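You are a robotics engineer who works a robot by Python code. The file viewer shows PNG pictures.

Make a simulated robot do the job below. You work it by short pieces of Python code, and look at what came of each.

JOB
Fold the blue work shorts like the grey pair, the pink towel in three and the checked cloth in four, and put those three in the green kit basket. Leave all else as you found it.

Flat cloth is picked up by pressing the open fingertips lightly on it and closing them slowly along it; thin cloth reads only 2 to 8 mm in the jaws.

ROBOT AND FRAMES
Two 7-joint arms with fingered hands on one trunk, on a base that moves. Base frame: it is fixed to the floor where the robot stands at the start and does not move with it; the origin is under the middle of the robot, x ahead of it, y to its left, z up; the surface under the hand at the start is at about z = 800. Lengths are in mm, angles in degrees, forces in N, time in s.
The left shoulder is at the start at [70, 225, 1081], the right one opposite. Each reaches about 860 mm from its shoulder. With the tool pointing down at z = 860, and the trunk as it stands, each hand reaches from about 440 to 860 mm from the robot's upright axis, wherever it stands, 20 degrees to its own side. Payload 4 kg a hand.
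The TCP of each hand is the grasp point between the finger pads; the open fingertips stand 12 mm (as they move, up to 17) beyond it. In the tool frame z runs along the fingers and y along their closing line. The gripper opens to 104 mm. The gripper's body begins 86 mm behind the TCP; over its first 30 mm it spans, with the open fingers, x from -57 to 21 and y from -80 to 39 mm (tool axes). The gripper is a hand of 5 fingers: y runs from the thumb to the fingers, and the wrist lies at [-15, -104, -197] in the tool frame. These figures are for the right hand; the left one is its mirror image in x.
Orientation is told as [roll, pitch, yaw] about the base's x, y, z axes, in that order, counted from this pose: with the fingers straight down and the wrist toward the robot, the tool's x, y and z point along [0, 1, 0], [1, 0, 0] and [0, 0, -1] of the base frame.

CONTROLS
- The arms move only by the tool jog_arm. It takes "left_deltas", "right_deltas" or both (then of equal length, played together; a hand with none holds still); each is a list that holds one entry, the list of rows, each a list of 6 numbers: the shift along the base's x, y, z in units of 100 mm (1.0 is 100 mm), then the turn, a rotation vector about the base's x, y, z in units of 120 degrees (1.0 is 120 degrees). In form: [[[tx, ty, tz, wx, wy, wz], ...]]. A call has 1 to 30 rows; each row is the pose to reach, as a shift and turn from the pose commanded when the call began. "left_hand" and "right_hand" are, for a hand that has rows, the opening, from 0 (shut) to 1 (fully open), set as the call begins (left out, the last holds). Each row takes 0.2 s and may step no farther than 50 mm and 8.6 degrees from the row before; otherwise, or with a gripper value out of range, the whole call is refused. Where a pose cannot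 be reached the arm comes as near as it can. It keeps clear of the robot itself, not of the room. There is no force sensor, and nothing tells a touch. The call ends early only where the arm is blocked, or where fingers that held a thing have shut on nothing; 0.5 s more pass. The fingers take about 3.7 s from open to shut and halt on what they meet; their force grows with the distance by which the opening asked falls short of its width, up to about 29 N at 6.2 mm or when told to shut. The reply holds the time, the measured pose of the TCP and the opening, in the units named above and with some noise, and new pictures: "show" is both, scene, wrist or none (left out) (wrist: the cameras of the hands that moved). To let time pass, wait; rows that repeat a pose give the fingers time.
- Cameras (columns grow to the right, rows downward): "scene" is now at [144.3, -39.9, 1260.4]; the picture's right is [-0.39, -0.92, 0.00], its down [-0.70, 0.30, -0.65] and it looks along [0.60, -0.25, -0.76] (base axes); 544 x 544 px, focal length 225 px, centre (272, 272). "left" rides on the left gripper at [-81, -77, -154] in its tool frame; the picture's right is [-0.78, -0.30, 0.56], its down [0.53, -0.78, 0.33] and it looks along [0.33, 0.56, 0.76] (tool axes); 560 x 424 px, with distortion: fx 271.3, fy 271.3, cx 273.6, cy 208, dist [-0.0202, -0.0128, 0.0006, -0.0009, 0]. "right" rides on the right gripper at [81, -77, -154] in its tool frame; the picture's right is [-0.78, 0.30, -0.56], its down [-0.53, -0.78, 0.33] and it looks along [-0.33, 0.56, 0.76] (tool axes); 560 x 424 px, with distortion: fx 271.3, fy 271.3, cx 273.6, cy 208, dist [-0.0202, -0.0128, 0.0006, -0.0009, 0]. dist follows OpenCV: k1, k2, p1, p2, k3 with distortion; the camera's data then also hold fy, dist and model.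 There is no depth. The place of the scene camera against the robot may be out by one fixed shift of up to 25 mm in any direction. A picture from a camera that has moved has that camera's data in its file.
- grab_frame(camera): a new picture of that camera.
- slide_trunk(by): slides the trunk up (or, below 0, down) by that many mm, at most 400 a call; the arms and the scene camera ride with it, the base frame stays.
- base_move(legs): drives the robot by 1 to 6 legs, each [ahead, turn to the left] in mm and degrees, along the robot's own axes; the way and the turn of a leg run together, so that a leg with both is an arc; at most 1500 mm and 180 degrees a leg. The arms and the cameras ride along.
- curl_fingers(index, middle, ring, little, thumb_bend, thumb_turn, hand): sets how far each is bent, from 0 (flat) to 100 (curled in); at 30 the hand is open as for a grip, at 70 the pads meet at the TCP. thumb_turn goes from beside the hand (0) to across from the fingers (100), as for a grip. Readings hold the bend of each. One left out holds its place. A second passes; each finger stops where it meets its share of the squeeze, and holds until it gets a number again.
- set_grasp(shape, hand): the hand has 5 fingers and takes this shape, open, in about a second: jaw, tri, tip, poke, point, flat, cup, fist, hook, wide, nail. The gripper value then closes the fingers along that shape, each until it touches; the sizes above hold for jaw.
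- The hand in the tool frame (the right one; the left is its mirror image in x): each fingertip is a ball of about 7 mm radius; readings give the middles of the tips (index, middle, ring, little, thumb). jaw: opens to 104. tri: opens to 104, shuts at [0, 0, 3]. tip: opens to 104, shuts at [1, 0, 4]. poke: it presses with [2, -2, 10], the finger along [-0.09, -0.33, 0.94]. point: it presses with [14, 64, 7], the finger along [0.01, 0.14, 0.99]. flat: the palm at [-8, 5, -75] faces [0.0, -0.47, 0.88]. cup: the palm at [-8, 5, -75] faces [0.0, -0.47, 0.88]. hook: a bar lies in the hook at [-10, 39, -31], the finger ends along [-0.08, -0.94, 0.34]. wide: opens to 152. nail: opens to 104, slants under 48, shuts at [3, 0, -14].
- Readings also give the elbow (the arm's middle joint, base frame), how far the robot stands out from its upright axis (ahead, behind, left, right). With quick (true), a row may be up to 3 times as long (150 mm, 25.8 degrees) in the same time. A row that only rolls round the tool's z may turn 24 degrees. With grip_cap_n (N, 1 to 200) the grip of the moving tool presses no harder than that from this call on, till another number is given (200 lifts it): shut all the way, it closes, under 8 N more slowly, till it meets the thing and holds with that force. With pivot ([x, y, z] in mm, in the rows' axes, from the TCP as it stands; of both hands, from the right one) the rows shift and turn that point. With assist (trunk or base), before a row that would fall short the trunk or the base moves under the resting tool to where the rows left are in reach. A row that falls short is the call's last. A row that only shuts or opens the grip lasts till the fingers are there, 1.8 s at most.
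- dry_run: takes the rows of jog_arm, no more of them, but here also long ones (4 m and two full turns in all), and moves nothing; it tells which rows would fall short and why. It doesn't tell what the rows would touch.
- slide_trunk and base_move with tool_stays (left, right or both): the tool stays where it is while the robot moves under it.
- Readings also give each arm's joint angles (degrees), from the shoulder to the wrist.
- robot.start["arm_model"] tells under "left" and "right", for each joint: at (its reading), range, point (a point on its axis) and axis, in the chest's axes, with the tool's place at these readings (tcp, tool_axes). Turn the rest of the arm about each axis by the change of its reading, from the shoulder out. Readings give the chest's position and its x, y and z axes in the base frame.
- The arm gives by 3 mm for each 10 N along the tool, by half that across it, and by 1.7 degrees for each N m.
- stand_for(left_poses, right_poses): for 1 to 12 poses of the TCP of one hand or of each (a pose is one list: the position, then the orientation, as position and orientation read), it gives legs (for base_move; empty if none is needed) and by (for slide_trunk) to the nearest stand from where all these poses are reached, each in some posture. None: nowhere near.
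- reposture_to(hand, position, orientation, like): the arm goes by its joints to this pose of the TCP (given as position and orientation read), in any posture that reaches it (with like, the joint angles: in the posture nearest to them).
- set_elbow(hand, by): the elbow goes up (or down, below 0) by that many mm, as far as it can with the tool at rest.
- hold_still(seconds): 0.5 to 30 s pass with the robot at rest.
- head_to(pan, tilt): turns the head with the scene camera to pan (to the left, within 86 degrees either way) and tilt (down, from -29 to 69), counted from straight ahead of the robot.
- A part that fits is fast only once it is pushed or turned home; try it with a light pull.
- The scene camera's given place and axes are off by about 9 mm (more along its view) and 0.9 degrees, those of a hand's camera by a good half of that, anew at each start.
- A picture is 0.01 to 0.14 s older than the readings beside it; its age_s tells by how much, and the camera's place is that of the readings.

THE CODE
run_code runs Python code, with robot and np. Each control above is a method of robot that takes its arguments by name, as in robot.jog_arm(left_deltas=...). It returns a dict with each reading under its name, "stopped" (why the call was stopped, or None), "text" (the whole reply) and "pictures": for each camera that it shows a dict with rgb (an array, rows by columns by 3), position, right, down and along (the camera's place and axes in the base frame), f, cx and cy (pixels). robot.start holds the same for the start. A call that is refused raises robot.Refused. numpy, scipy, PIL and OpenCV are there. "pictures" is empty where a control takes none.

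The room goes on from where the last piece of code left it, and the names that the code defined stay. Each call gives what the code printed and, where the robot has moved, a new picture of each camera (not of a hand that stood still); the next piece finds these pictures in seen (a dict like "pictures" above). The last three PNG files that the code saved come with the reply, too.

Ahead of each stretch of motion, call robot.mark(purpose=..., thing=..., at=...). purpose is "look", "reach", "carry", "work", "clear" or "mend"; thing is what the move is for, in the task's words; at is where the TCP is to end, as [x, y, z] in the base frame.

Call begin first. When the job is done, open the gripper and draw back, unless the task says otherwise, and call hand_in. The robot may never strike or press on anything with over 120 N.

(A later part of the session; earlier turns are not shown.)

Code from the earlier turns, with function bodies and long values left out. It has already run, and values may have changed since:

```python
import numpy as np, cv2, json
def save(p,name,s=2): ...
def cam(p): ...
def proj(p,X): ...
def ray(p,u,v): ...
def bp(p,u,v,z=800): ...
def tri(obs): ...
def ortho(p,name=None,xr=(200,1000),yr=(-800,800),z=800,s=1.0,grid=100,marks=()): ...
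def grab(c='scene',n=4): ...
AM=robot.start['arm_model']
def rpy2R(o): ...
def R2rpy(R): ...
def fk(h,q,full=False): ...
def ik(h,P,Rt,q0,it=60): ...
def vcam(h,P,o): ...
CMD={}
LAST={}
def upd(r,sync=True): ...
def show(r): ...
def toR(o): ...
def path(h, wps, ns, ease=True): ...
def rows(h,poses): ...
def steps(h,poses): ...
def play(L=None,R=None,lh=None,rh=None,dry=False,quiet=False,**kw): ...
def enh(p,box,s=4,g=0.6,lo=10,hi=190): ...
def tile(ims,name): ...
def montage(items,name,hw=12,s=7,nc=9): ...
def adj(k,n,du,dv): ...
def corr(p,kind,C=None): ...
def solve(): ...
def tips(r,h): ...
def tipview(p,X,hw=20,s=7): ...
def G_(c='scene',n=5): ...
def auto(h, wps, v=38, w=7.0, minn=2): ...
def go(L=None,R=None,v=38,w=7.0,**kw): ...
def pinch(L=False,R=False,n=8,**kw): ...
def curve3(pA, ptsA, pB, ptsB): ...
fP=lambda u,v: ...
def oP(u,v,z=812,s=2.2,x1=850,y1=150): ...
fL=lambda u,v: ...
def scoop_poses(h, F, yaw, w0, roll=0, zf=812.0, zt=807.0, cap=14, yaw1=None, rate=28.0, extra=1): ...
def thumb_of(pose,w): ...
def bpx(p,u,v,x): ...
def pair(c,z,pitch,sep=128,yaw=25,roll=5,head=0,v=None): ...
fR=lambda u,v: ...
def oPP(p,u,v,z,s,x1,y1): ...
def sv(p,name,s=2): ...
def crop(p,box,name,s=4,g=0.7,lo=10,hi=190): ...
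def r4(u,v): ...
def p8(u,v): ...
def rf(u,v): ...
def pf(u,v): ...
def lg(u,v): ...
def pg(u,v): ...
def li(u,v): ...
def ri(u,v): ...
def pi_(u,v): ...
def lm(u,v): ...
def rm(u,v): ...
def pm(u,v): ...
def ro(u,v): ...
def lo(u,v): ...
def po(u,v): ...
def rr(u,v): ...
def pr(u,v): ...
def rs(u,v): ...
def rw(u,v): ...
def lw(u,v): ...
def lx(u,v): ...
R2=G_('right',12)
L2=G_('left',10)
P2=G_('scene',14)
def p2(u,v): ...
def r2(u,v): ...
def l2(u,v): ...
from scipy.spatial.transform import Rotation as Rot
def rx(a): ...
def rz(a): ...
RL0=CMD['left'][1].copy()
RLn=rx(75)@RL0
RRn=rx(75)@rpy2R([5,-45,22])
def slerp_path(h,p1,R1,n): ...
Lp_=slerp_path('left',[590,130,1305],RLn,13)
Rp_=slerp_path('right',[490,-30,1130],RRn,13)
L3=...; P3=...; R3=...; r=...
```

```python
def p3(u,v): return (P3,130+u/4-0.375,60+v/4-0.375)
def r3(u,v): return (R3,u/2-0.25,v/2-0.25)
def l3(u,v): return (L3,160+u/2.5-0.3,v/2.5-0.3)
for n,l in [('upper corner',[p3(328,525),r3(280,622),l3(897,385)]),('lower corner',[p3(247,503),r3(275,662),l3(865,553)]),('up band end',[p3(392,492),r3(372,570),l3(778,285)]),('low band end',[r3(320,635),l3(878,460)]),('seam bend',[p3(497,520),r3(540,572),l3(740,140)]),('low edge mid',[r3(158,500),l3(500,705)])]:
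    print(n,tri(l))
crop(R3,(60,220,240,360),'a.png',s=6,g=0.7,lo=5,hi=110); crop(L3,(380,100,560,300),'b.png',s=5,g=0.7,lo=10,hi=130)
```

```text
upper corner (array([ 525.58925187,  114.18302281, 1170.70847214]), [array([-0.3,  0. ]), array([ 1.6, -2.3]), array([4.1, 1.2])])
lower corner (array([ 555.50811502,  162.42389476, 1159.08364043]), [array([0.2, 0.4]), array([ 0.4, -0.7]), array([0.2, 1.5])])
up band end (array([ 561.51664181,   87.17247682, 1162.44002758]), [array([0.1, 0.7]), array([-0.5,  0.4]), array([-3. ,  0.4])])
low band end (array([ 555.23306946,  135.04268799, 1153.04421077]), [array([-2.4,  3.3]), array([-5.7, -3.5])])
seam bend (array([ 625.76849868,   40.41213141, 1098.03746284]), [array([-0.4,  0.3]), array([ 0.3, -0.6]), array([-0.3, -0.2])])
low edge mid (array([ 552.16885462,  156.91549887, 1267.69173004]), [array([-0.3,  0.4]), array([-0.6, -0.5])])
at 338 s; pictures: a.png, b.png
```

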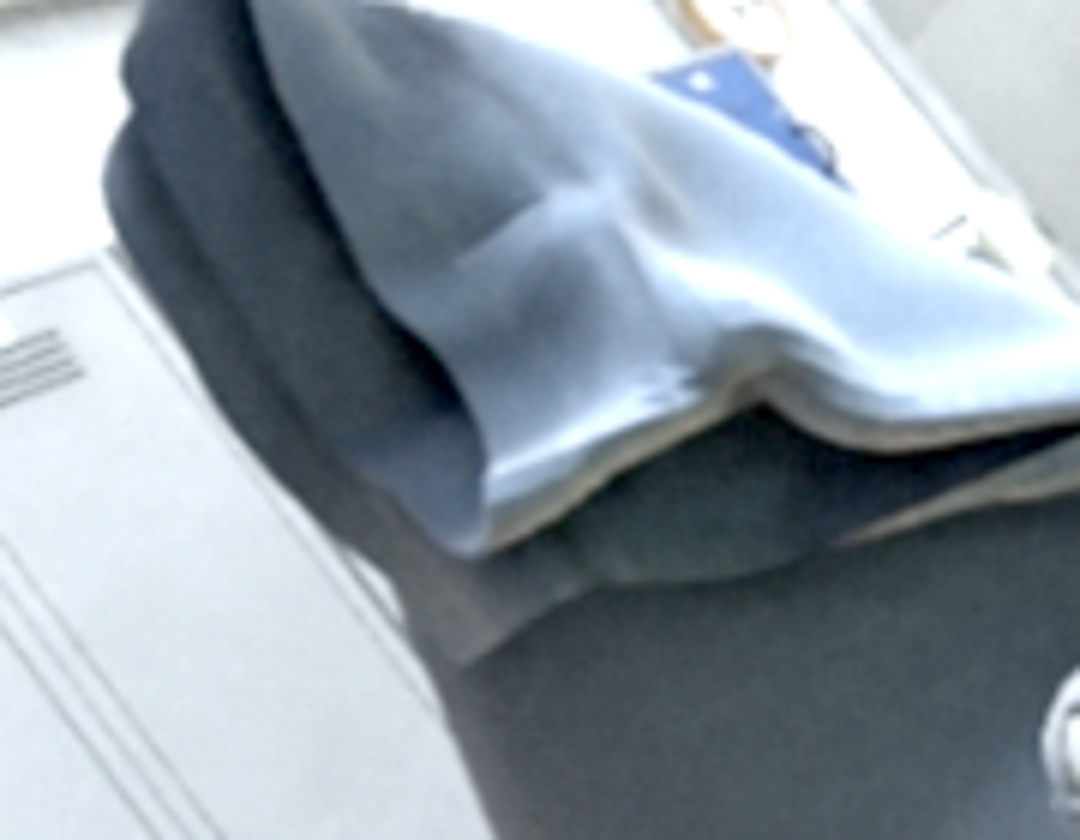

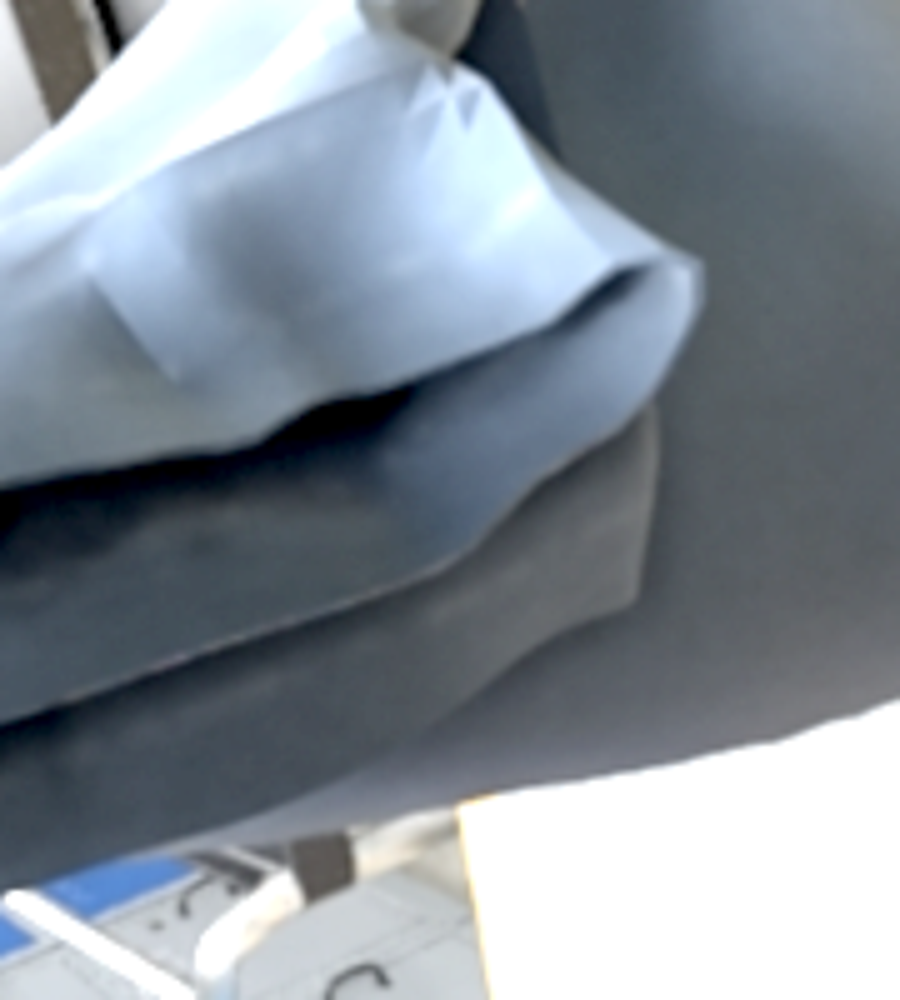

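```python
print(AM['left']['range'],AM['right']['range'])
print([k for k in LAST.keys()])
ch=np.array(LAST['chest_position']) if 'chest_position' in LAST else None; print(ch)
qL=np.array([102.8,34.0,-80.9,115.6,40.4,-90.7,4.7]); qR=np.array([58.3,37.9,-107.4,119.0,112.5,84.6,4.5])
print(fk('left',qL)[0],fk('right',qR)[0])
```

```text
[[-66.0, 170.0], [-23.0, 147.0], [-147.0, 147.0], [2.0, 144.0], [-164.0, 164.0], [-115.0, 115.0], [-172.0, 172.0]] [[-66.0, 170.0], [-23.0, 147.0], [-147.0, 147.0], [2.0, 144.0], [-164.0, 164.0], [-115.0, 115.0], [-172.0, 172.0]]
['stopped', 'text', 't', 'left_position', 'left_orientation', 'left_width', 'left_shape', 'left_bend', 'left_fingertips', 'left_joint angles', 'left_elbow', 'right_position', 'right_orientation', 'right_width', 'right_shape', 'right_bend', 'right_fingertips', 'right_joint angles', 'right_elbow', "left joints allow a turn about the tool's z of", "right joints allow a turn about the tool's z of", 'trunk travel left (down, up)', 'robot x, y, heading', 'stands out', 'chest position', 'chest axes', 'head pan, tilt', 'pictures']
None
[589.39808278 131.28204529  15.62117497] [ 489.42747035  -30.24926062 -161.16278005]
at 338 s; pictures: none, as the robot has not moved
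```

```python
CH=np.array([0,0,1291.]); RG=np.array(AM['left']['range'])
def toolR(head,elev,tilt=0):
    z=np.array([np.cos(np.radians(head))*np.cos(np.radians(elev)),np.sin(np.radians(head))*np.cos(np.radians(elev)),np.sin(np.radians(elev))])
    x=np.array([0,0,1.])-z*z[2]; x/=np.linalg.norm(x); x=Rot.from_rotvec(z*np.radians(tilt)).apply(x); return np.column_stack([x,np.cross(z,x),z])
def marg(q): return np.minimum(q-RG[:,0],RG[:,1]-q).min()
print(np.round(RRn,2))
for psi in (0,15,25):
  for xy in [(590,130),(600,40),(620,-40),(540,40)]:
    PLn=np.array([*xy,1305.]); ql,el=ik('left',PLn-CH,rz(psi)@RLn,qL)
    out=[]
    for rel in (-10,5,20):
        Tr=PLn+rz(psi)@np.array([-20,-12,-128.]); qr,er=ik('right',Tr-CH,toolR(psi+rel,12),qR); out.append((rel,round(er),round(marg(qr)),int(qr[5])))
    print(psi,xy,'L err',round(el),'marg',round(marg(ql)),int(ql[5]),'R',out)
```

```text
[[-0.43  0.66  0.62]
 [ 0.17 -0.61  0.77]
 [ 0.89  0.44  0.15]]
0 (590, 130) L err 0 marg 25 -90 R [(-10, 34, 2, 113), (5, 0, 3, 112), (20, 0, 11, 104)]
0 (600, 40) L err 0 marg 21 -93 R [(-10, 0, 2, 112), (5, 0, 2, 112), (20, 0, 10, 104)]
0 (620, -40) L err 0 marg 23 -91 R [(-10, 0, 2, 112), (5, 0, 3, 112), (20, 0, 14, 100)]
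0 (540, 40) L err 0 marg 12 -102 R [(-10, 0, 2, 113), (5, 0, 2, 112), (20, 0, 3, 112)]
15 (590, 130) L err 0 marg 11 -103 R [(-10, 0, 3, 112), (5, 0, 11, 104), (20, 0, 22, 92)]
15 (600, 40) L err 0 marg 10 -105 R [(-10, 0, 2, 112), (5, 0, 11, 104), (20, 0, 24, 90)]
15 (620, -40) L err 0 marg 14 -101 R [(-10, 0, 3, 111), (5, 0, 15, 100), (20, 0, 22, 84)]
15 (540, 40) L err 0 marg 2 -112 R [(-10, 0, 2, 112), (5, 0, 3, 111), (20, 0, 16, 98)]
25 (590, 130) L err 0 marg 4 -111 R [(-10, 0, 8, 107), (5, 0, 19, 96), (20, 0, 24, 82)]
25 (600, 40) L err 0 marg 3 -111 R [(-10, 0, 7, 107), (5, 0, 20, 95), (20, 0, 22, 79)]
25 (620, -40) L err 0 marg 9 -106 R [(-10, 0, 11, 104), (5, 0, 22, 89), (20, 0, 22, 72)]
25 (540, 40) L err 0 marg 3 -111 R [(-10, 0, 2, 112), (5, 0, 12, 102), (20, 0, 24, 87)]
at 338 s; pictures: none, as the robot has not moved
```

```python
psi=15; PLn=np.array([620,50,1305.]); RL1=rz(psi)@RLn
Tr=PLn+rz(psi)@np.array([-15,-9,-125.]); RR1=toolR(psi+5,10); Tpre=Tr-RR1[:,2]*95
print(Tr,Tpre)
Lp_=slerp_path('left',PLn,RL1,10); Rp_=slerp_path('right',Tpre,RR1,10)
r=play(L=Lp_,R=Rp_+[(Tpre+RR1[:,2]*45,RR1),(Tr,RR1)],dry=True)
if 'every row is in reach' in r['text']:
    robot.mark(purpose="reach",thing="blue work shorts (both waist corners)",at=list(Tr))
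    r=play(L=Lp_,R=Rp_,rh=1.0); print(r['left_fingertips'])
    r=robot.hold_still(seconds=1.5)
    R4=G_('right',8);L4=G_('left',8);P4=G_('scene',8)
    crop(R4,(0,60,400,424),'a.png',s=3,g=0.6,lo=5,hi=150); crop(L4,(260,40,560,340),'b.png',s=3.5,g=0.6,hi=170); crop(P4,(170,90,330,290),'c.png',s=5,g=0.6)
```

```text
[ 607.84048401   37.42438189 1180.        ] [ 519.92590906    5.42609345 1163.50342312]
L steps [10.6  1.9]
R steps [50.   4.6]
every row is in reach
left fingertips at the last pose, as now bent (base frame): [[624.0, 50.0, 1298.0], [628.0, 54.0, 1309.0], [628.0, 61.0, 1331.0], [628.0, 56.0, 1349.0], [609.0, 59.0, 1302.0]]
right fingertips at the last pose, as now bent (base frame): [[628.0, -12.0, 1187.0], [631.0, -11.0, 1170.0], [631.0, -11.0, 1154.0], [616.0, -12.0, 1136.0], [591.0, 90.0, 1181.0]]
t 342.8 stopped None chest [0.6, -0.0, 1291.0] base [-1.0, -0.5, -0.0]
  left [619.3, 50.6, 1306.1] [62.4, 2.6, -33.1] w 0.0 q [103.9, 10.7, -84.6, 92.3, 36.5, -102.5, 12.7] elb [388.0, 267.0, 1372.0]
  right [519.9, 5.5, 1163.4] [99.8, -0.3, -70.2] w 104.0 q [40.4, 10.0, -78.4, 111.4, 120.8, 103.7, -12.9] elb [286.0, -263.0, 1044.0]
[[-6.1, 4.4, 3.8], [5.4, 4.8, 5.1], [27.7, 0.0, -0.1], [43.4, 2.9, -12.3], [-3.7, -12.6, 3.7]]
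at 345 s; pictures: scene, right, left, a.png, b.png, c.png
```

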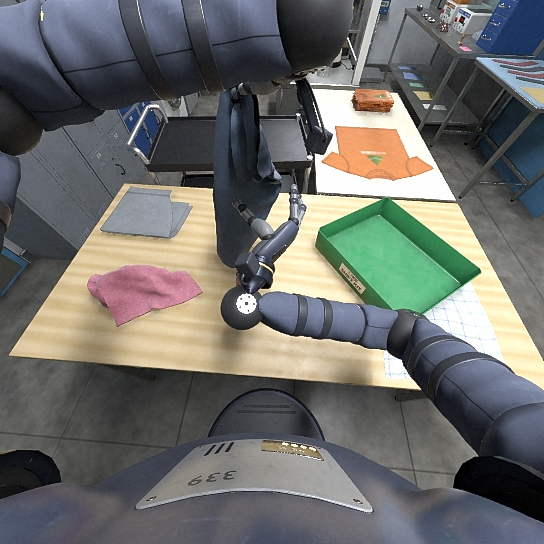

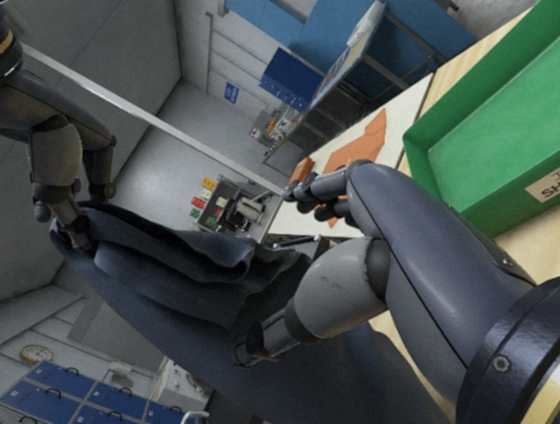

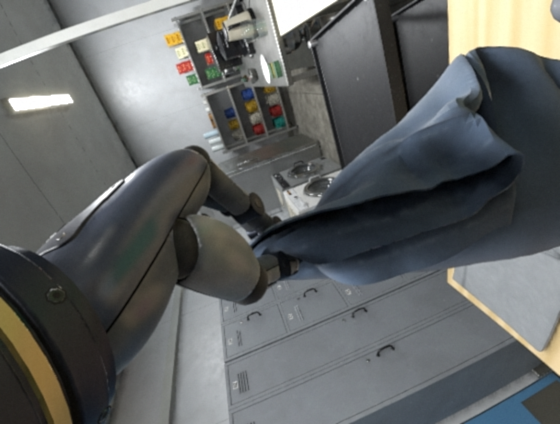

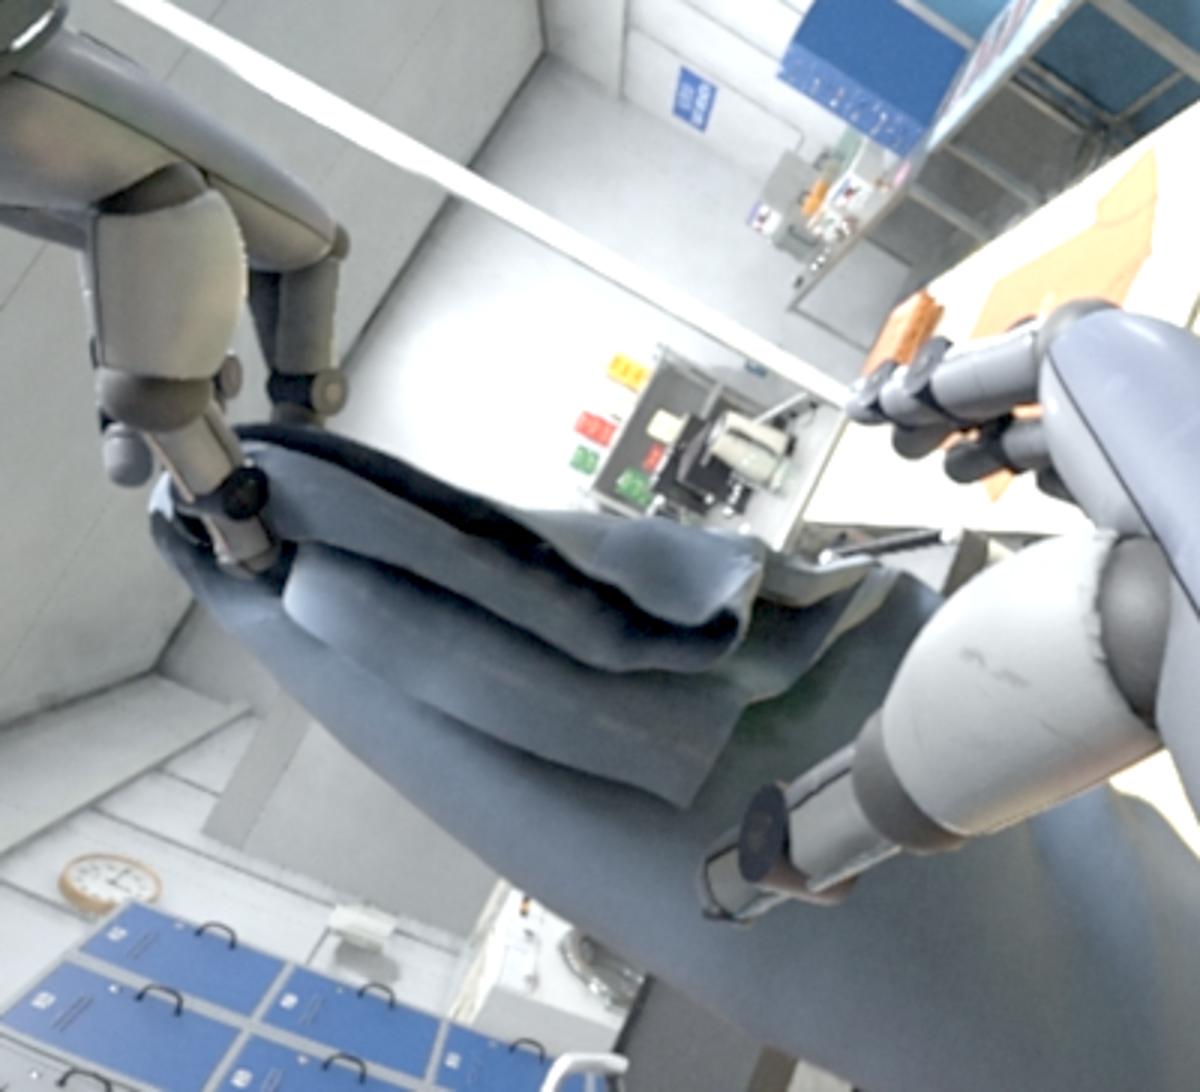

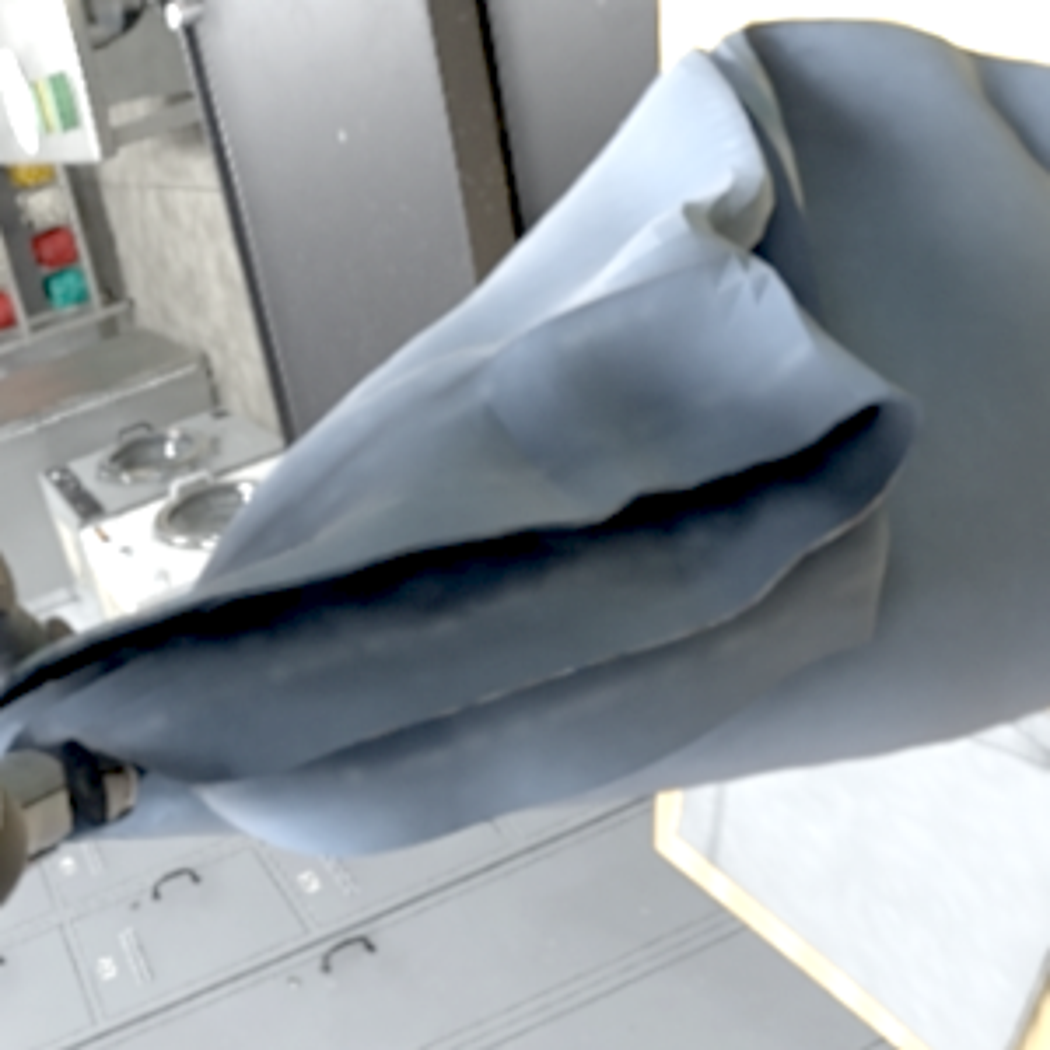

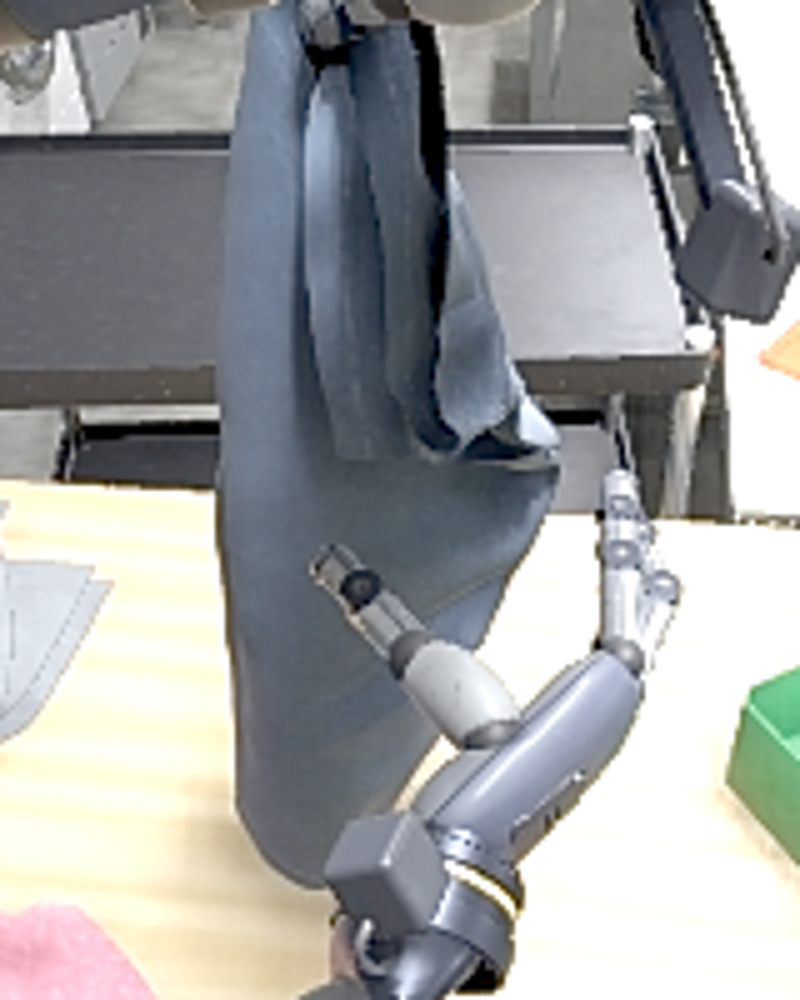

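```python
def p4(u,v): return (P4,170+u/5-0.4,90+v/5-0.4)
def r4(u,v): return (R4,u/3-0.33,60+v/3-0.33)
def l4(u,v): return (L4,260+u/3.5-0.36,40+v/3.5-0.36)
for n,l in [('upper corner',[p4(455,455),r4(742,640),l4(915,415)]),('lower corner',[p4(340,458),r4(685,808),l4(872,642)]),('up band end',[r4(755,545),l4(750,255)]),('low band end',[r4(748,703),l4(888,505)]),('up seam',[r4(800,603),l4(770,200)]),('low seam',[r4(835,635),l4(803,210)]),('seam bend',[p4(557,455),r4(875,565),l4(705,50)])]:
    X,e=tri(l); print(n,np.round(X),np.round(RR1.T@(X-Tr)),np.round(np.abs(e).max(),1))
```

```text
upper corner [ 564.   21. 1168.] [ -3.   1. -48.] 2.5
lower corner [ 574.   70. 1160.] [-16. -42. -24.] 2.2
up band end [ 589.   -4. 1172.] [ -2.  32. -32.] 1.4
low band end [ 574.   41. 1158.] [-16. -15. -34.] 4.4
up seam [ 616.    0. 1142.] [-37.  38. -12.] 5.5
low seam [ 625.    6. 1123.] [-57.  36.  -5.] 2.9
seam bend [ 660.  -28. 1107.] [-76.  79.  13.] 3.3
at 345 s; pictures: none, as the robot has not moved
```

```python
Tg=Tr+RR1@np.array([14,-2,-4.]); print(Tg,np.linalg.norm(Tg-PLn))
Rp_=slerp_path('right',Tg,RR1,6)
r=play(R=Rp_,dry=True)
if 'every row is in reach' in r['text']:
    r=play(R=Rp_)
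    R5=G_('right',6);L5=G_('left',6)
    crop(R5,(60,100,400,424),'a.png',s=3,g=0.6,lo=5,hi=150); crop(L5,(330,20,560,340),'b.png',s=3.2,g=0.6,hi=170)
```

```text
[ 601.17031466   37.12499433 1193.09271583] 114.20841944095471
R steps [18.8  0. ]
every row is in reach
right fingertips at the last pose, as now bent (base frame): [[623.0, -18.0, 1200.0], [626.0, -16.0, 1183.0], [627.0, -17.0, 1166.0], [610.0, -20.0, 1148.0], [582.0, 93.0, 1194.0]]
t 349.2 stopped None chest [0.5, 0.0, 1290.6] base [-1.0, -0.5, -0.0]
  left [619.2, 50.6, 1306.1] [62.4, 2.6, -33.2] w 0.0 q [103.9, 10.8, -84.5, 92.4, 36.5, -102.5, 12.6] elb [388.0, 267.0, 1371.0]
  right [601.0, 37.5, 1193.4] [99.9, -0.3, -70.2] w 104.0 q [47.8, 3.2, -71.8, 96.6, 128.1, 95.2, -11.0] elb [319.0, -225.0, 1073.0]
at 349 s; pictures: scene, right, a.png, b.png
```

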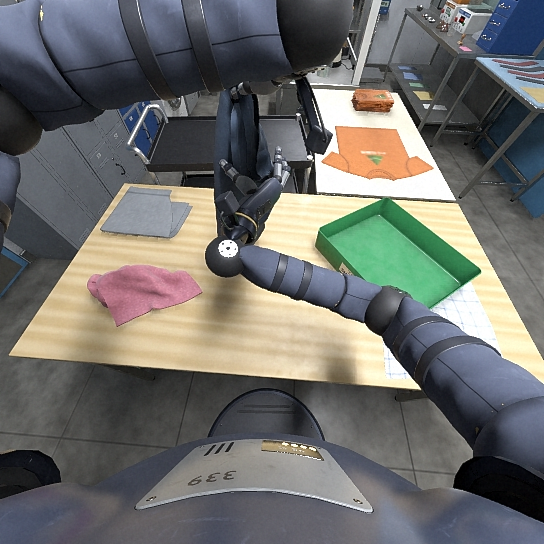

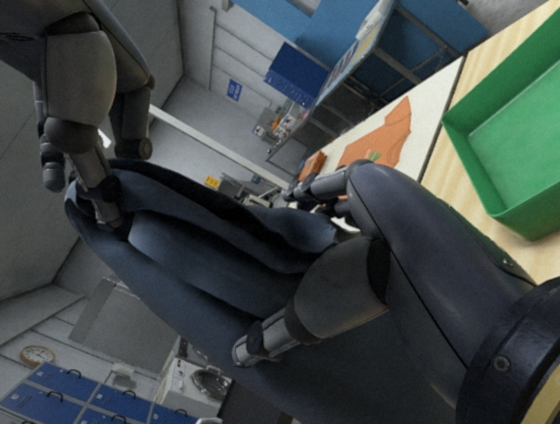

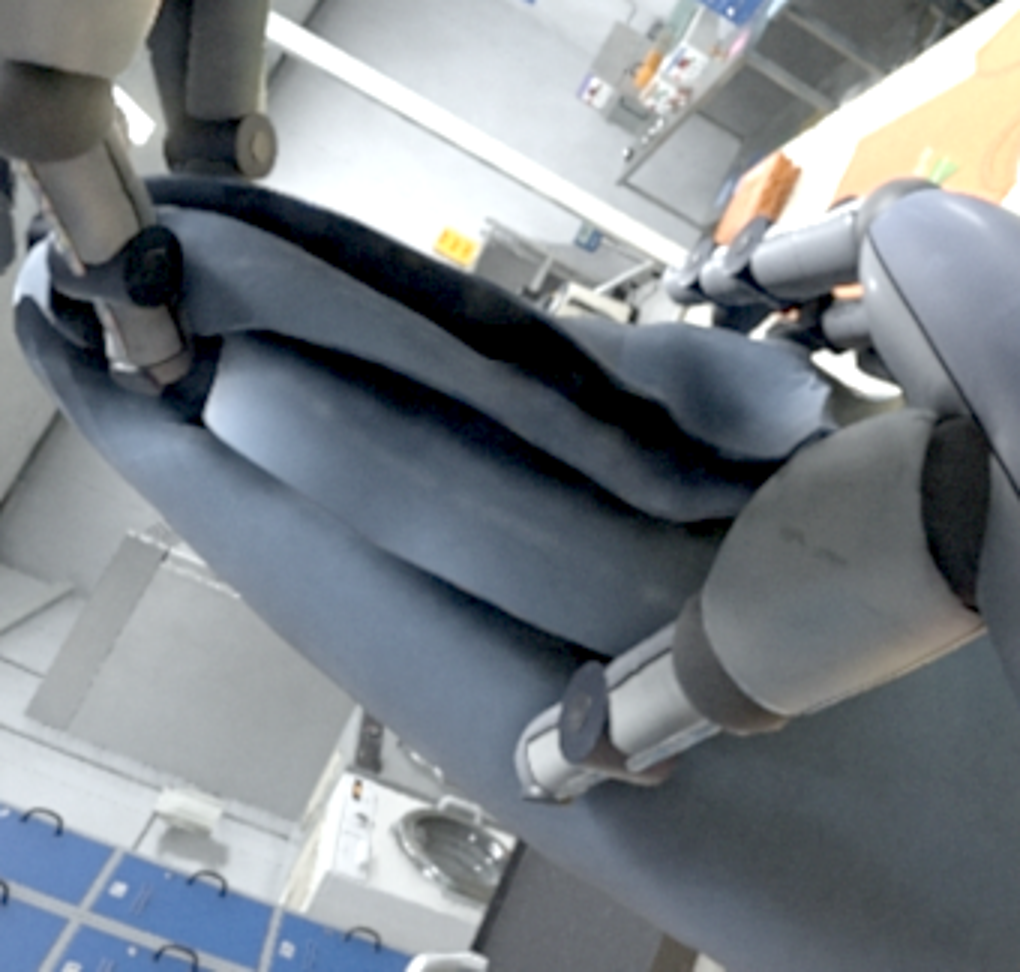

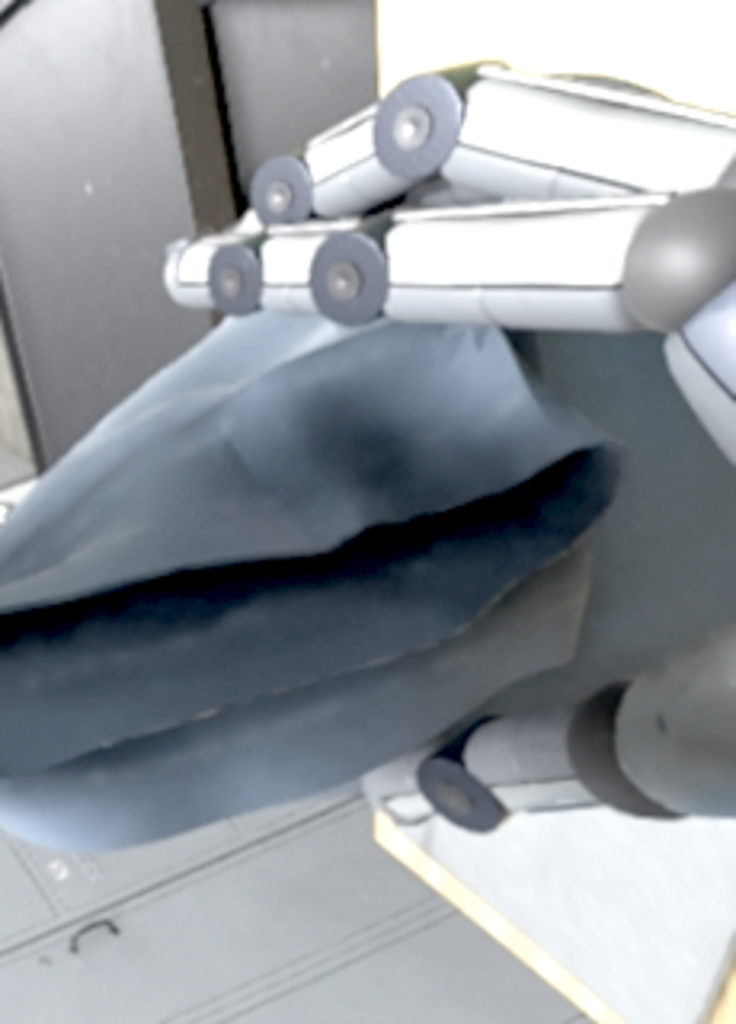

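```python
Rp_=[(Tg+RR1@np.array([0,0.4*k,-0.3*k]),RR1) for k in range(1,20)]
r=play(R=Rp_,rh=0.0); print(r['right_fingertips'])
R5=G_('right',8);L5=G_('left',8);P5=G_('scene',6)
crop(R5,(60,100,400,424),'a.png',s=3,g=0.6,lo=5,hi=150); crop(L5,(300,20,560,340),'b.png',s=3.2,g=0.6,hi=170); crop(P5,(190,80,330,260),'c.png',s=6,g=0.6)
```

```text
t 356.9 stopped None chest [0.5, 0.0, 1290.6] base [-1.0, -0.5, -0.0]
  left [619.1, 50.5, 1305.9] [62.4, 2.6, -33.2] w 0.0 q [103.9, 10.7, -84.5, 92.4, 36.5, -102.5, 12.7] elb [388.0, 267.0, 1371.0]
  right [598.6, 28.4, 1192.4] [99.8, -0.3, -70.2] w 0.0 q [47.2, 4.7, -71.5, 98.4, 128.1, 95.2, -11.4] elb [317.0, -233.0, 1071.0]
[[5.7, 3.0, 3.7], [-8.7, 1.7, 3.5], [-27.5, 0.1, -0.9], [-43.7, 2.5, -11.9], [-0.4, -11.0, 3.8]]
at 357 s; pictures: scene, right, a.png, b.png, c.png
```

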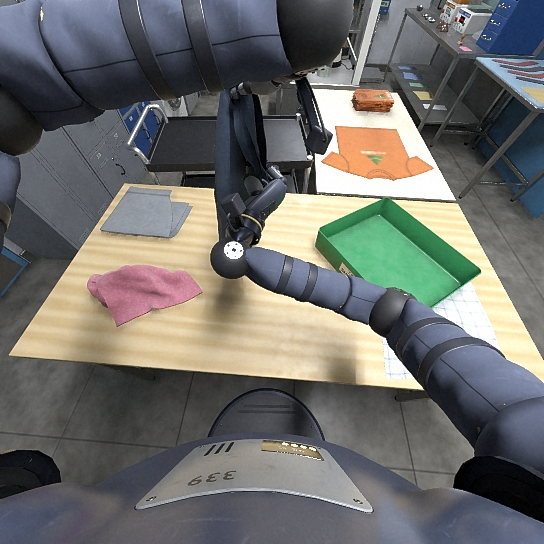

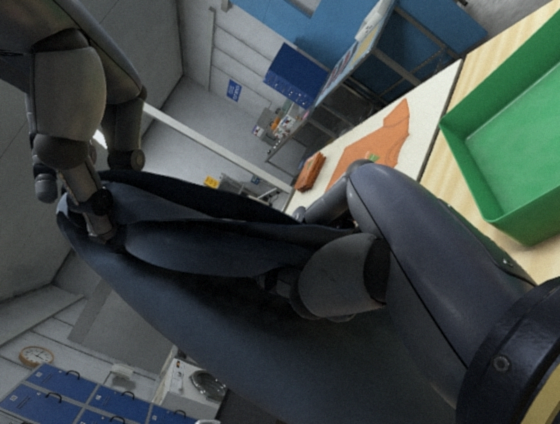

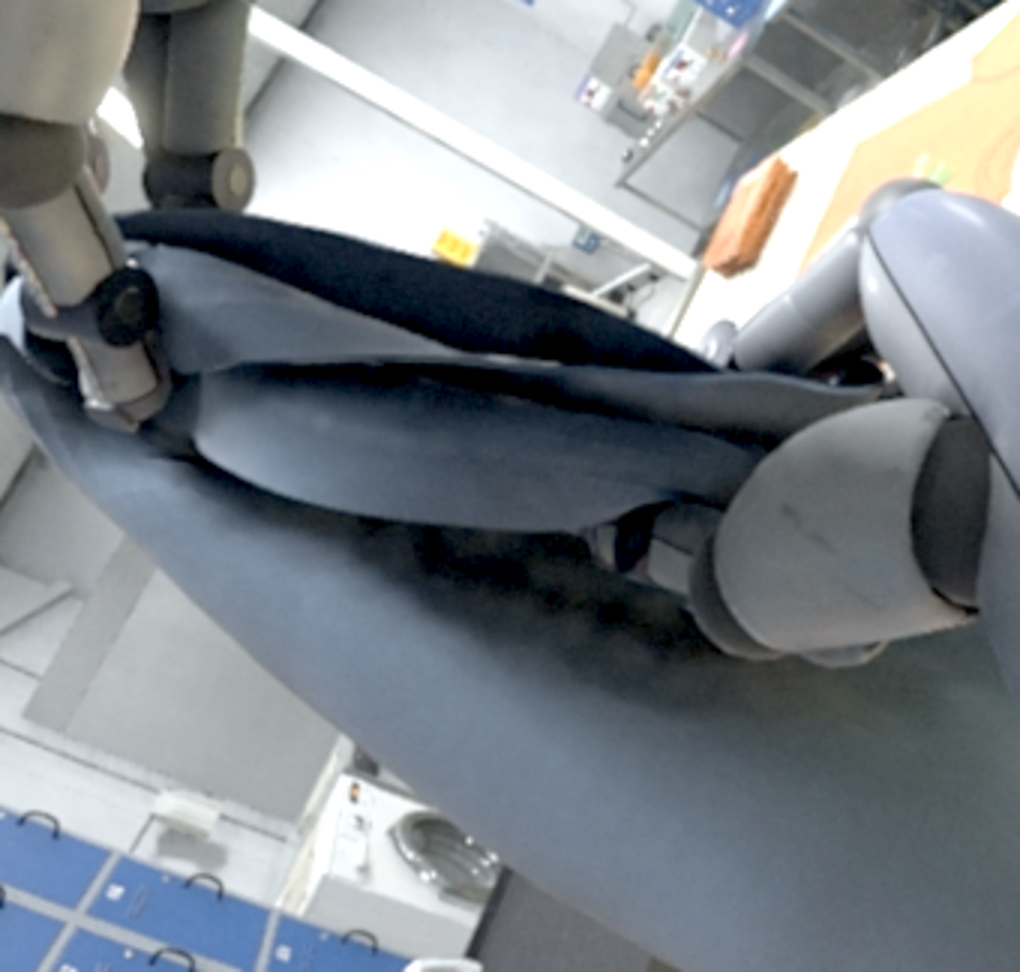

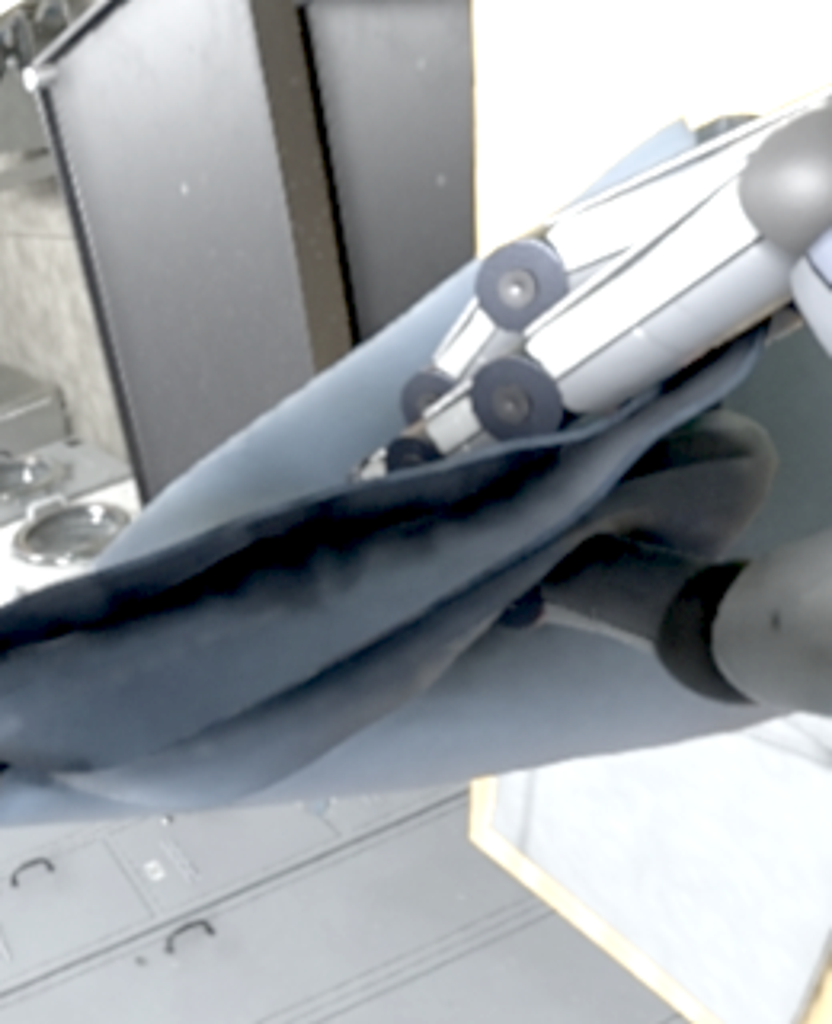

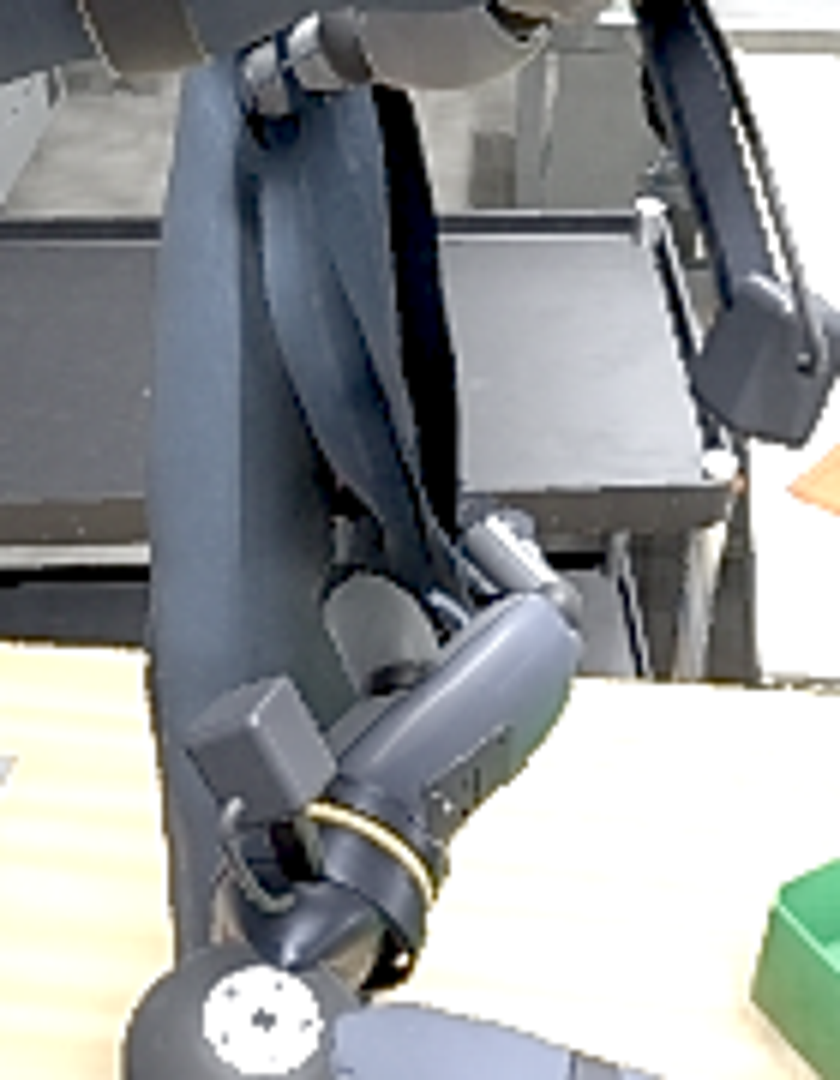

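```python
def pairpath(c1,d1,RL1_,RR1_,n,sep1=None):
    pl,Rl=CMD['left']; pr,Rr0=CMD['right']; c0=(pl+pr)/2; d0=pl-pr; s0=np.linalg.norm(d0); s1=sep1 or s0
    u0=d0/s0; u1=np.array(d1,float)/np.linalg.norm(d1); ax=np.cross(u0,u1); ang=np.arctan2(np.linalg.norm(ax),u0@u1); ax=ax/max(np.linalg.norm(ax),1e-9)
    Rt=Rot.from_rotvec(ax*ang).as_matrix()
    el=Rot.from_matrix(Rt.T@RL1_@Rl.T).as_rotvec(); er=Rot.from_matrix(Rt.T@RR1_@Rr0.T).as_rotvec()
    L=[];R=[]
    for k in range(1,n+1):
        s=k/n; s=0.5*s+0.5*(3*s*s-2*s**3); Q=Rot.from_rotvec(ax*ang*s).as_matrix(); c=c0+(np.array(c1,float)-c0)*s; d=Q@u0*(s0+(s1-s0)*s)/2
        L.append((c+d,Q@Rot.from_rotvec(el*s).as_matrix()@Rl)); R.append((c-d,Q@Rot.from_rotvec(er*s).as_matrix()@Rr0))
    return L,R
def camgap(L,R): return min(np.linalg.norm((a[0]+a[1]@np.array([-81,-77,-154.]))-(b[0]+b[1]@np.array([81,-77,-154.]))) for a,b in zip(L,R))
Lp_,Rp_=pairpath([590,20,1300],[0,1,0],rpy2R([-5,-45,-25]),rpy2R([5,-45,25]),16,122)
print(camgap(Lp_,Rp_), camgap(Lp_[-1:],Rp_[-1:]))
r=play(L=Lp_,R=Rp_,dry=True)
if 'every row is in reach' in r['text'] and steps('left',Lp_)[1]<8.5 and steps('right',Rp_)[1]<8.5:
    robot.mark(purpose="work",thing="blue work shorts (hang flat, leg on leg)",at=[590,20,1300])
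    r=play(L=Lp_,R=Rp_); print(r['left_fingertips'],r['right_fingertips'])
    R6=G_('right',6);L6=G_('left',6);P6=G_('scene',8)
    crop(R6,(0,100,400,424),'a.png',s=2.5,g=0.6,lo=5,hi=150); crop(L6,(200,100,560,424),'b.png',s=2.8,g=0.6,hi=170); crop(P6,(170,60,380,320),'c.png',s=4.5,g=0.6)
```

```text
111.06678933246222 141.99717198536297
L steps [4.2 6.2]
R steps [10.5  8. ]
right hand would fall short: row 11, 12, 13, 14, 15, 16 (row 11: joint 5 at its end (1 is at the shoulder); short by 6.0 mm and 4.0 degrees; another posture of the arm reaches the last pose; with assist the robot looks for a place from which the rows are in reach)
left fingertips at the last pose, as now bent (base frame): [[591.0, 73.0, 1301.0], [599.0, 84.0, 1300.0], [603.0, 106.0, 1299.0], [604.0, 123.0, 1308.0], [582.0, 82.0, 1290.0]]
right fingertips at the last pose, as now bent (base frame): [[591.0, -33.0, 1300.0], [597.0, -47.0, 1298.0], [602.0, -65.0, 1299.0], [604.0, -83.0, 1308.0], [584.0, -43.0, 1289.0]]
at 357 s; pictures: scene
```

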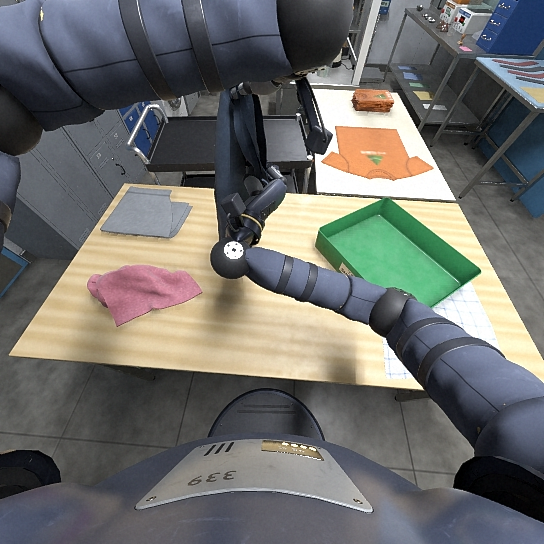

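```python
q0=np.array(LAST['right_joint angles'],float); print(q0)
n=20
Lp_,Rp_=pairpath([590,20,1300],[0,1,0],rpy2R([-5,-45,-25]),rpy2R([5,-45,25]),n,122)
qf,e=ik('right',Rp_[-1][0]-CH,Rp_[-1][1],[73,30,-60,120,30,-60,60]); print(np.round(qf),e)
def jpath(delay):
    out=[];qs=[]
    for k in range(1,n+1):
        s=k/n; s=0.5*s+0.5*(3*s*s-2*s**3); q=q0+(qf-q0)*s
        s5=np.clip((s-delay)/(1-delay),0,1); q[4]=q0[4]+(qf[4]-q0[4])*s5; q[6]=q0[6]+(qf[6]-q0[6])*s5
        for it in range(30):
            p,Rk,pts,axs=fk('right',q,True); e=Rp_[k-1][0]-CH-p
            J=np.cross(axs[:4],p-pts[:4]).T; q[:4]+=np.degrees(J.T@np.linalg.solve(J@J.T+10*np.eye(3),e))
        out.append((Rp_[k-1][0],fk('right',q)[1])); qs.append(q.copy())
    out[-1]=Rp_[-1]
    return out,qs
for dl in (0.0,0.3):
    Rj_,qs=jpath(dl); print(dl,'gap',camgap(Lp_,Rj_),steps('right',Rj_)); print([tuple(np.round(R2rpy(x[1])).astype(int)) for x in Rj_[::3]])
    print('rel tool z angle',[int(np.degrees(np.arccos(a[1][:,2]@b[1][:,2]))) for a,b in zip(Lp_[::3],Rj_[::3])], 'rel y',[int(np.degrees(np.arccos(a[1][:,1]@b[1][:,1]))) for a,b in zip(Lp_[::3],Rj_[::3])])
    r=play(L=Lp_,R=Rj_,dry=True)
```

```text
[ 47.2   4.7 -71.5  98.4 128.1  95.2 -11.4]
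[ 74.  40. -57. 120.  30. -57.  56.] 0.18901534219635965
0.0 gap 123.911403199401 (np.float64(8.424341476110886), np.float64(9.585395366511687))
[(np.int64(103), np.int64(-2), np.int64(-68)), (np.int64(111), np.int64(-14), np.int64(-57)), (np.int64(109), np.int64(-35), np.int64(-43)), (np.int64(82), np.int64(-53), np.int64(-13)), (np.int64(38), np.int64(-54), np.int64(22)), (np.int64(15), np.int64(-47), np.int64(31)), (np.int64(6), np.int64(-45), np.int64(27))]
rel tool z angle [53, 60, 65, 63, 55, 48, 44] rel y [34, 24, 26, 40, 49, 46, 37]
L steps [3.4 5. ]
R steps [8.4 9.6]
every row is in reach
left fingertips at the last pose, as now bent (base frame): [[591.0, 73.0, 1301.0], [599.0, 84.0, 1300.0], [603.0, 106.0, 1299.0], [604.0, 123.0, 1308.0], [582.0, 82.0, 1290.0]]
right fingertips at the last pose, as now bent (base frame): [[591.0, -33.0, 1300.0], [597.0, -47.0, 1298.0], [602.0, -65.0, 1299.0], [604.0, -83.0, 1308.0], [584.0, -43.0, 1289.0]]
0.3 gap 108.40042074967742 (np.float64(8.424341476110886), np.float64(9.751582536000676))
[(np.int64(100), np.int64(-2), np.int64(-67)), (np.int64(101), np.int64(-10), np.int64(-53)), (np.int64(98), np.int64(-24), np.int64(-38)), (np.int64(84), np.int64(-46), np.int64(-16)), (np.int64(44), np.int64(-51), np.int64(19)), (np.int64(16), np.int64(-45), np.int64(32)), (np.int64(6), np.int64(-45), np.int64(27))]
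rel tool z angle [51, 51, 57, 63, 57, 49, 44] rel y [33, 19, 15, 33, 47, 47, 38]
L steps [3.4 5. ]
R steps [8.4 9.8]
every row is in reach
left fingertips at the last pose, as now bent (base frame): [[591.0, 73.0, 1301.0], [599.0, 84.0, 1300.0], [603.0, 106.0, 1299.0], [604.0, 123.0, 1308.0], [582.0, 82.0, 1290.0]]
right fingertips at the last pose, as now bent (base frame): [[591.0, -33.0, 1300.0], [597.0, -47.0, 1298.0], [602.0, -65.0, 1299.0], [604.0, -83.0, 1308.0], [584.0, -43.0, 1289.0]]
at 357 s; pictures: scene
```

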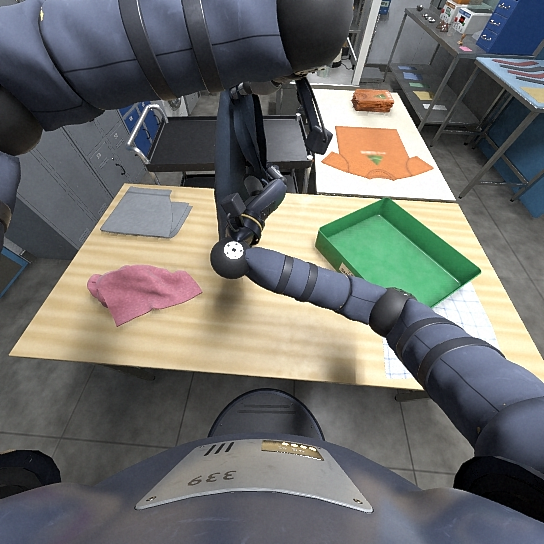

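```python
n=24
Lp_,Rp_=pairpath([590,20,1300],[0,1,0],rpy2R([-5,-45,-25]),rpy2R([5,-45,25]),n,120)
qf,e=ik('right',Rp_[-1][0]-CH,Rp_[-1][1],[73,30,-60,120,30,-60,60])
Rj_,qs=jpath(0.0)
r=play(L=Lp_,R=Rj_,dry=True)
if 'every row is in reach' in r['text'] and steps('right',Rj_)[1]<8.5:
    robot.mark(purpose="work",thing="blue work shorts (hang flat, leg on leg)",at=[590,20,1300])
    r=play(L=Lp_,R=Rj_); print(r['left_fingertips'],r['right_fingertips'])
    R6=G_('right',6);L6=G_('left',6);P6=G_('scene',8)
    crop(R6,(0,100,400,424),'a.png',s=2.5,g=0.6,lo=5,hi=150); crop(L6,(200,100,560,424),'b.png',s=2.8,g=0.6,hi=170); crop(P6,(170,60,380,320),'c.png',s=4.5,g=0.6)
```

```text
L steps [2.8 4.1]
R steps [7. 8.]
right hand would fall short: row 23, 24 (row 23: joint 3, 5 at its end (1 is at the shoulder); short by 4.0 mm and 3.0 degrees; another posture of the arm reaches the last pose; with assist the robot looks for a place from which the rows are in reach)
left fingertips at the last pose, as now bent (base frame): [[591.0, 72.0, 1301.0], [599.0, 83.0, 1300.0], [603.0, 105.0, 1299.0], [604.0, 122.0, 1308.0], [582.0, 81.0, 1290.0]]
right fingertips at the last pose, as now bent (base frame): [[591.0, -32.0, 1300.0], [597.0, -46.0, 1298.0], [602.0, -64.0, 1299.0], [604.0, -82.0, 1308.0], [584.0, -42.0, 1289.0]]
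at 357 s; pictures: scene
```

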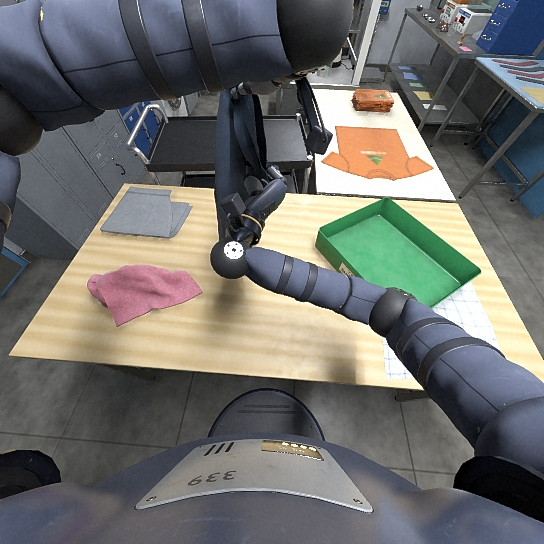

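```python
print([int(q[5]) for q in qs])
robot.mark(purpose="work",thing="blue work shorts (hang flat, leg on leg)",at=[590,20,1300])
r=play(L=Lp_[:11],R=Rj_[:11]); print(r['left_fingertips'],r['right_fingertips'])
print(np.round(qs[10]))
```

```text
[91, 87, 82, 76, 70, 64, 57, 50, 42, 34, 27, 19, 11, 3, -4, -11, -18, -25, -32, -38, -44, -48, -53, -56]
t 359.5 stopped None chest [0.4, -0.2, 1290.7] base [-1.0, -0.5, -0.0]
  left [607.5, 72.2, 1311.9] [32.3, -15.2, -36.7] w 0.0 q [94.9, 27.4, -66.3, 104.8, 45.1, -88.5, 25.0] elb [370.0, 361.0, 1325.0]
  right [592.9, -10.9, 1231.9] [92.8, -49.7, -23.6] w 0.0 q [69.5, 42.1, -90.8, 102.7, 97.6, 44.2, 18.2] elb [312.0, -431.0, 1200.0]
[[-6.7, 3.5, 5.1], [5.4, 4.8, 5.1], [27.7, 0.0, -0.1], [43.4, 2.9, -12.3], [-3.2, -11.8, 2.7]] [[5.7, 3.0, 3.7], [-9.3, 1.3, 4.5], [-27.5, 0.1, -0.9], [-43.7, 2.5, -11.9], [2.6, -10.5, 4.1]]
[ 49.  38. -63. 102.  84.  27.  19.]
at 359 s; pictures: scene, right, left
```

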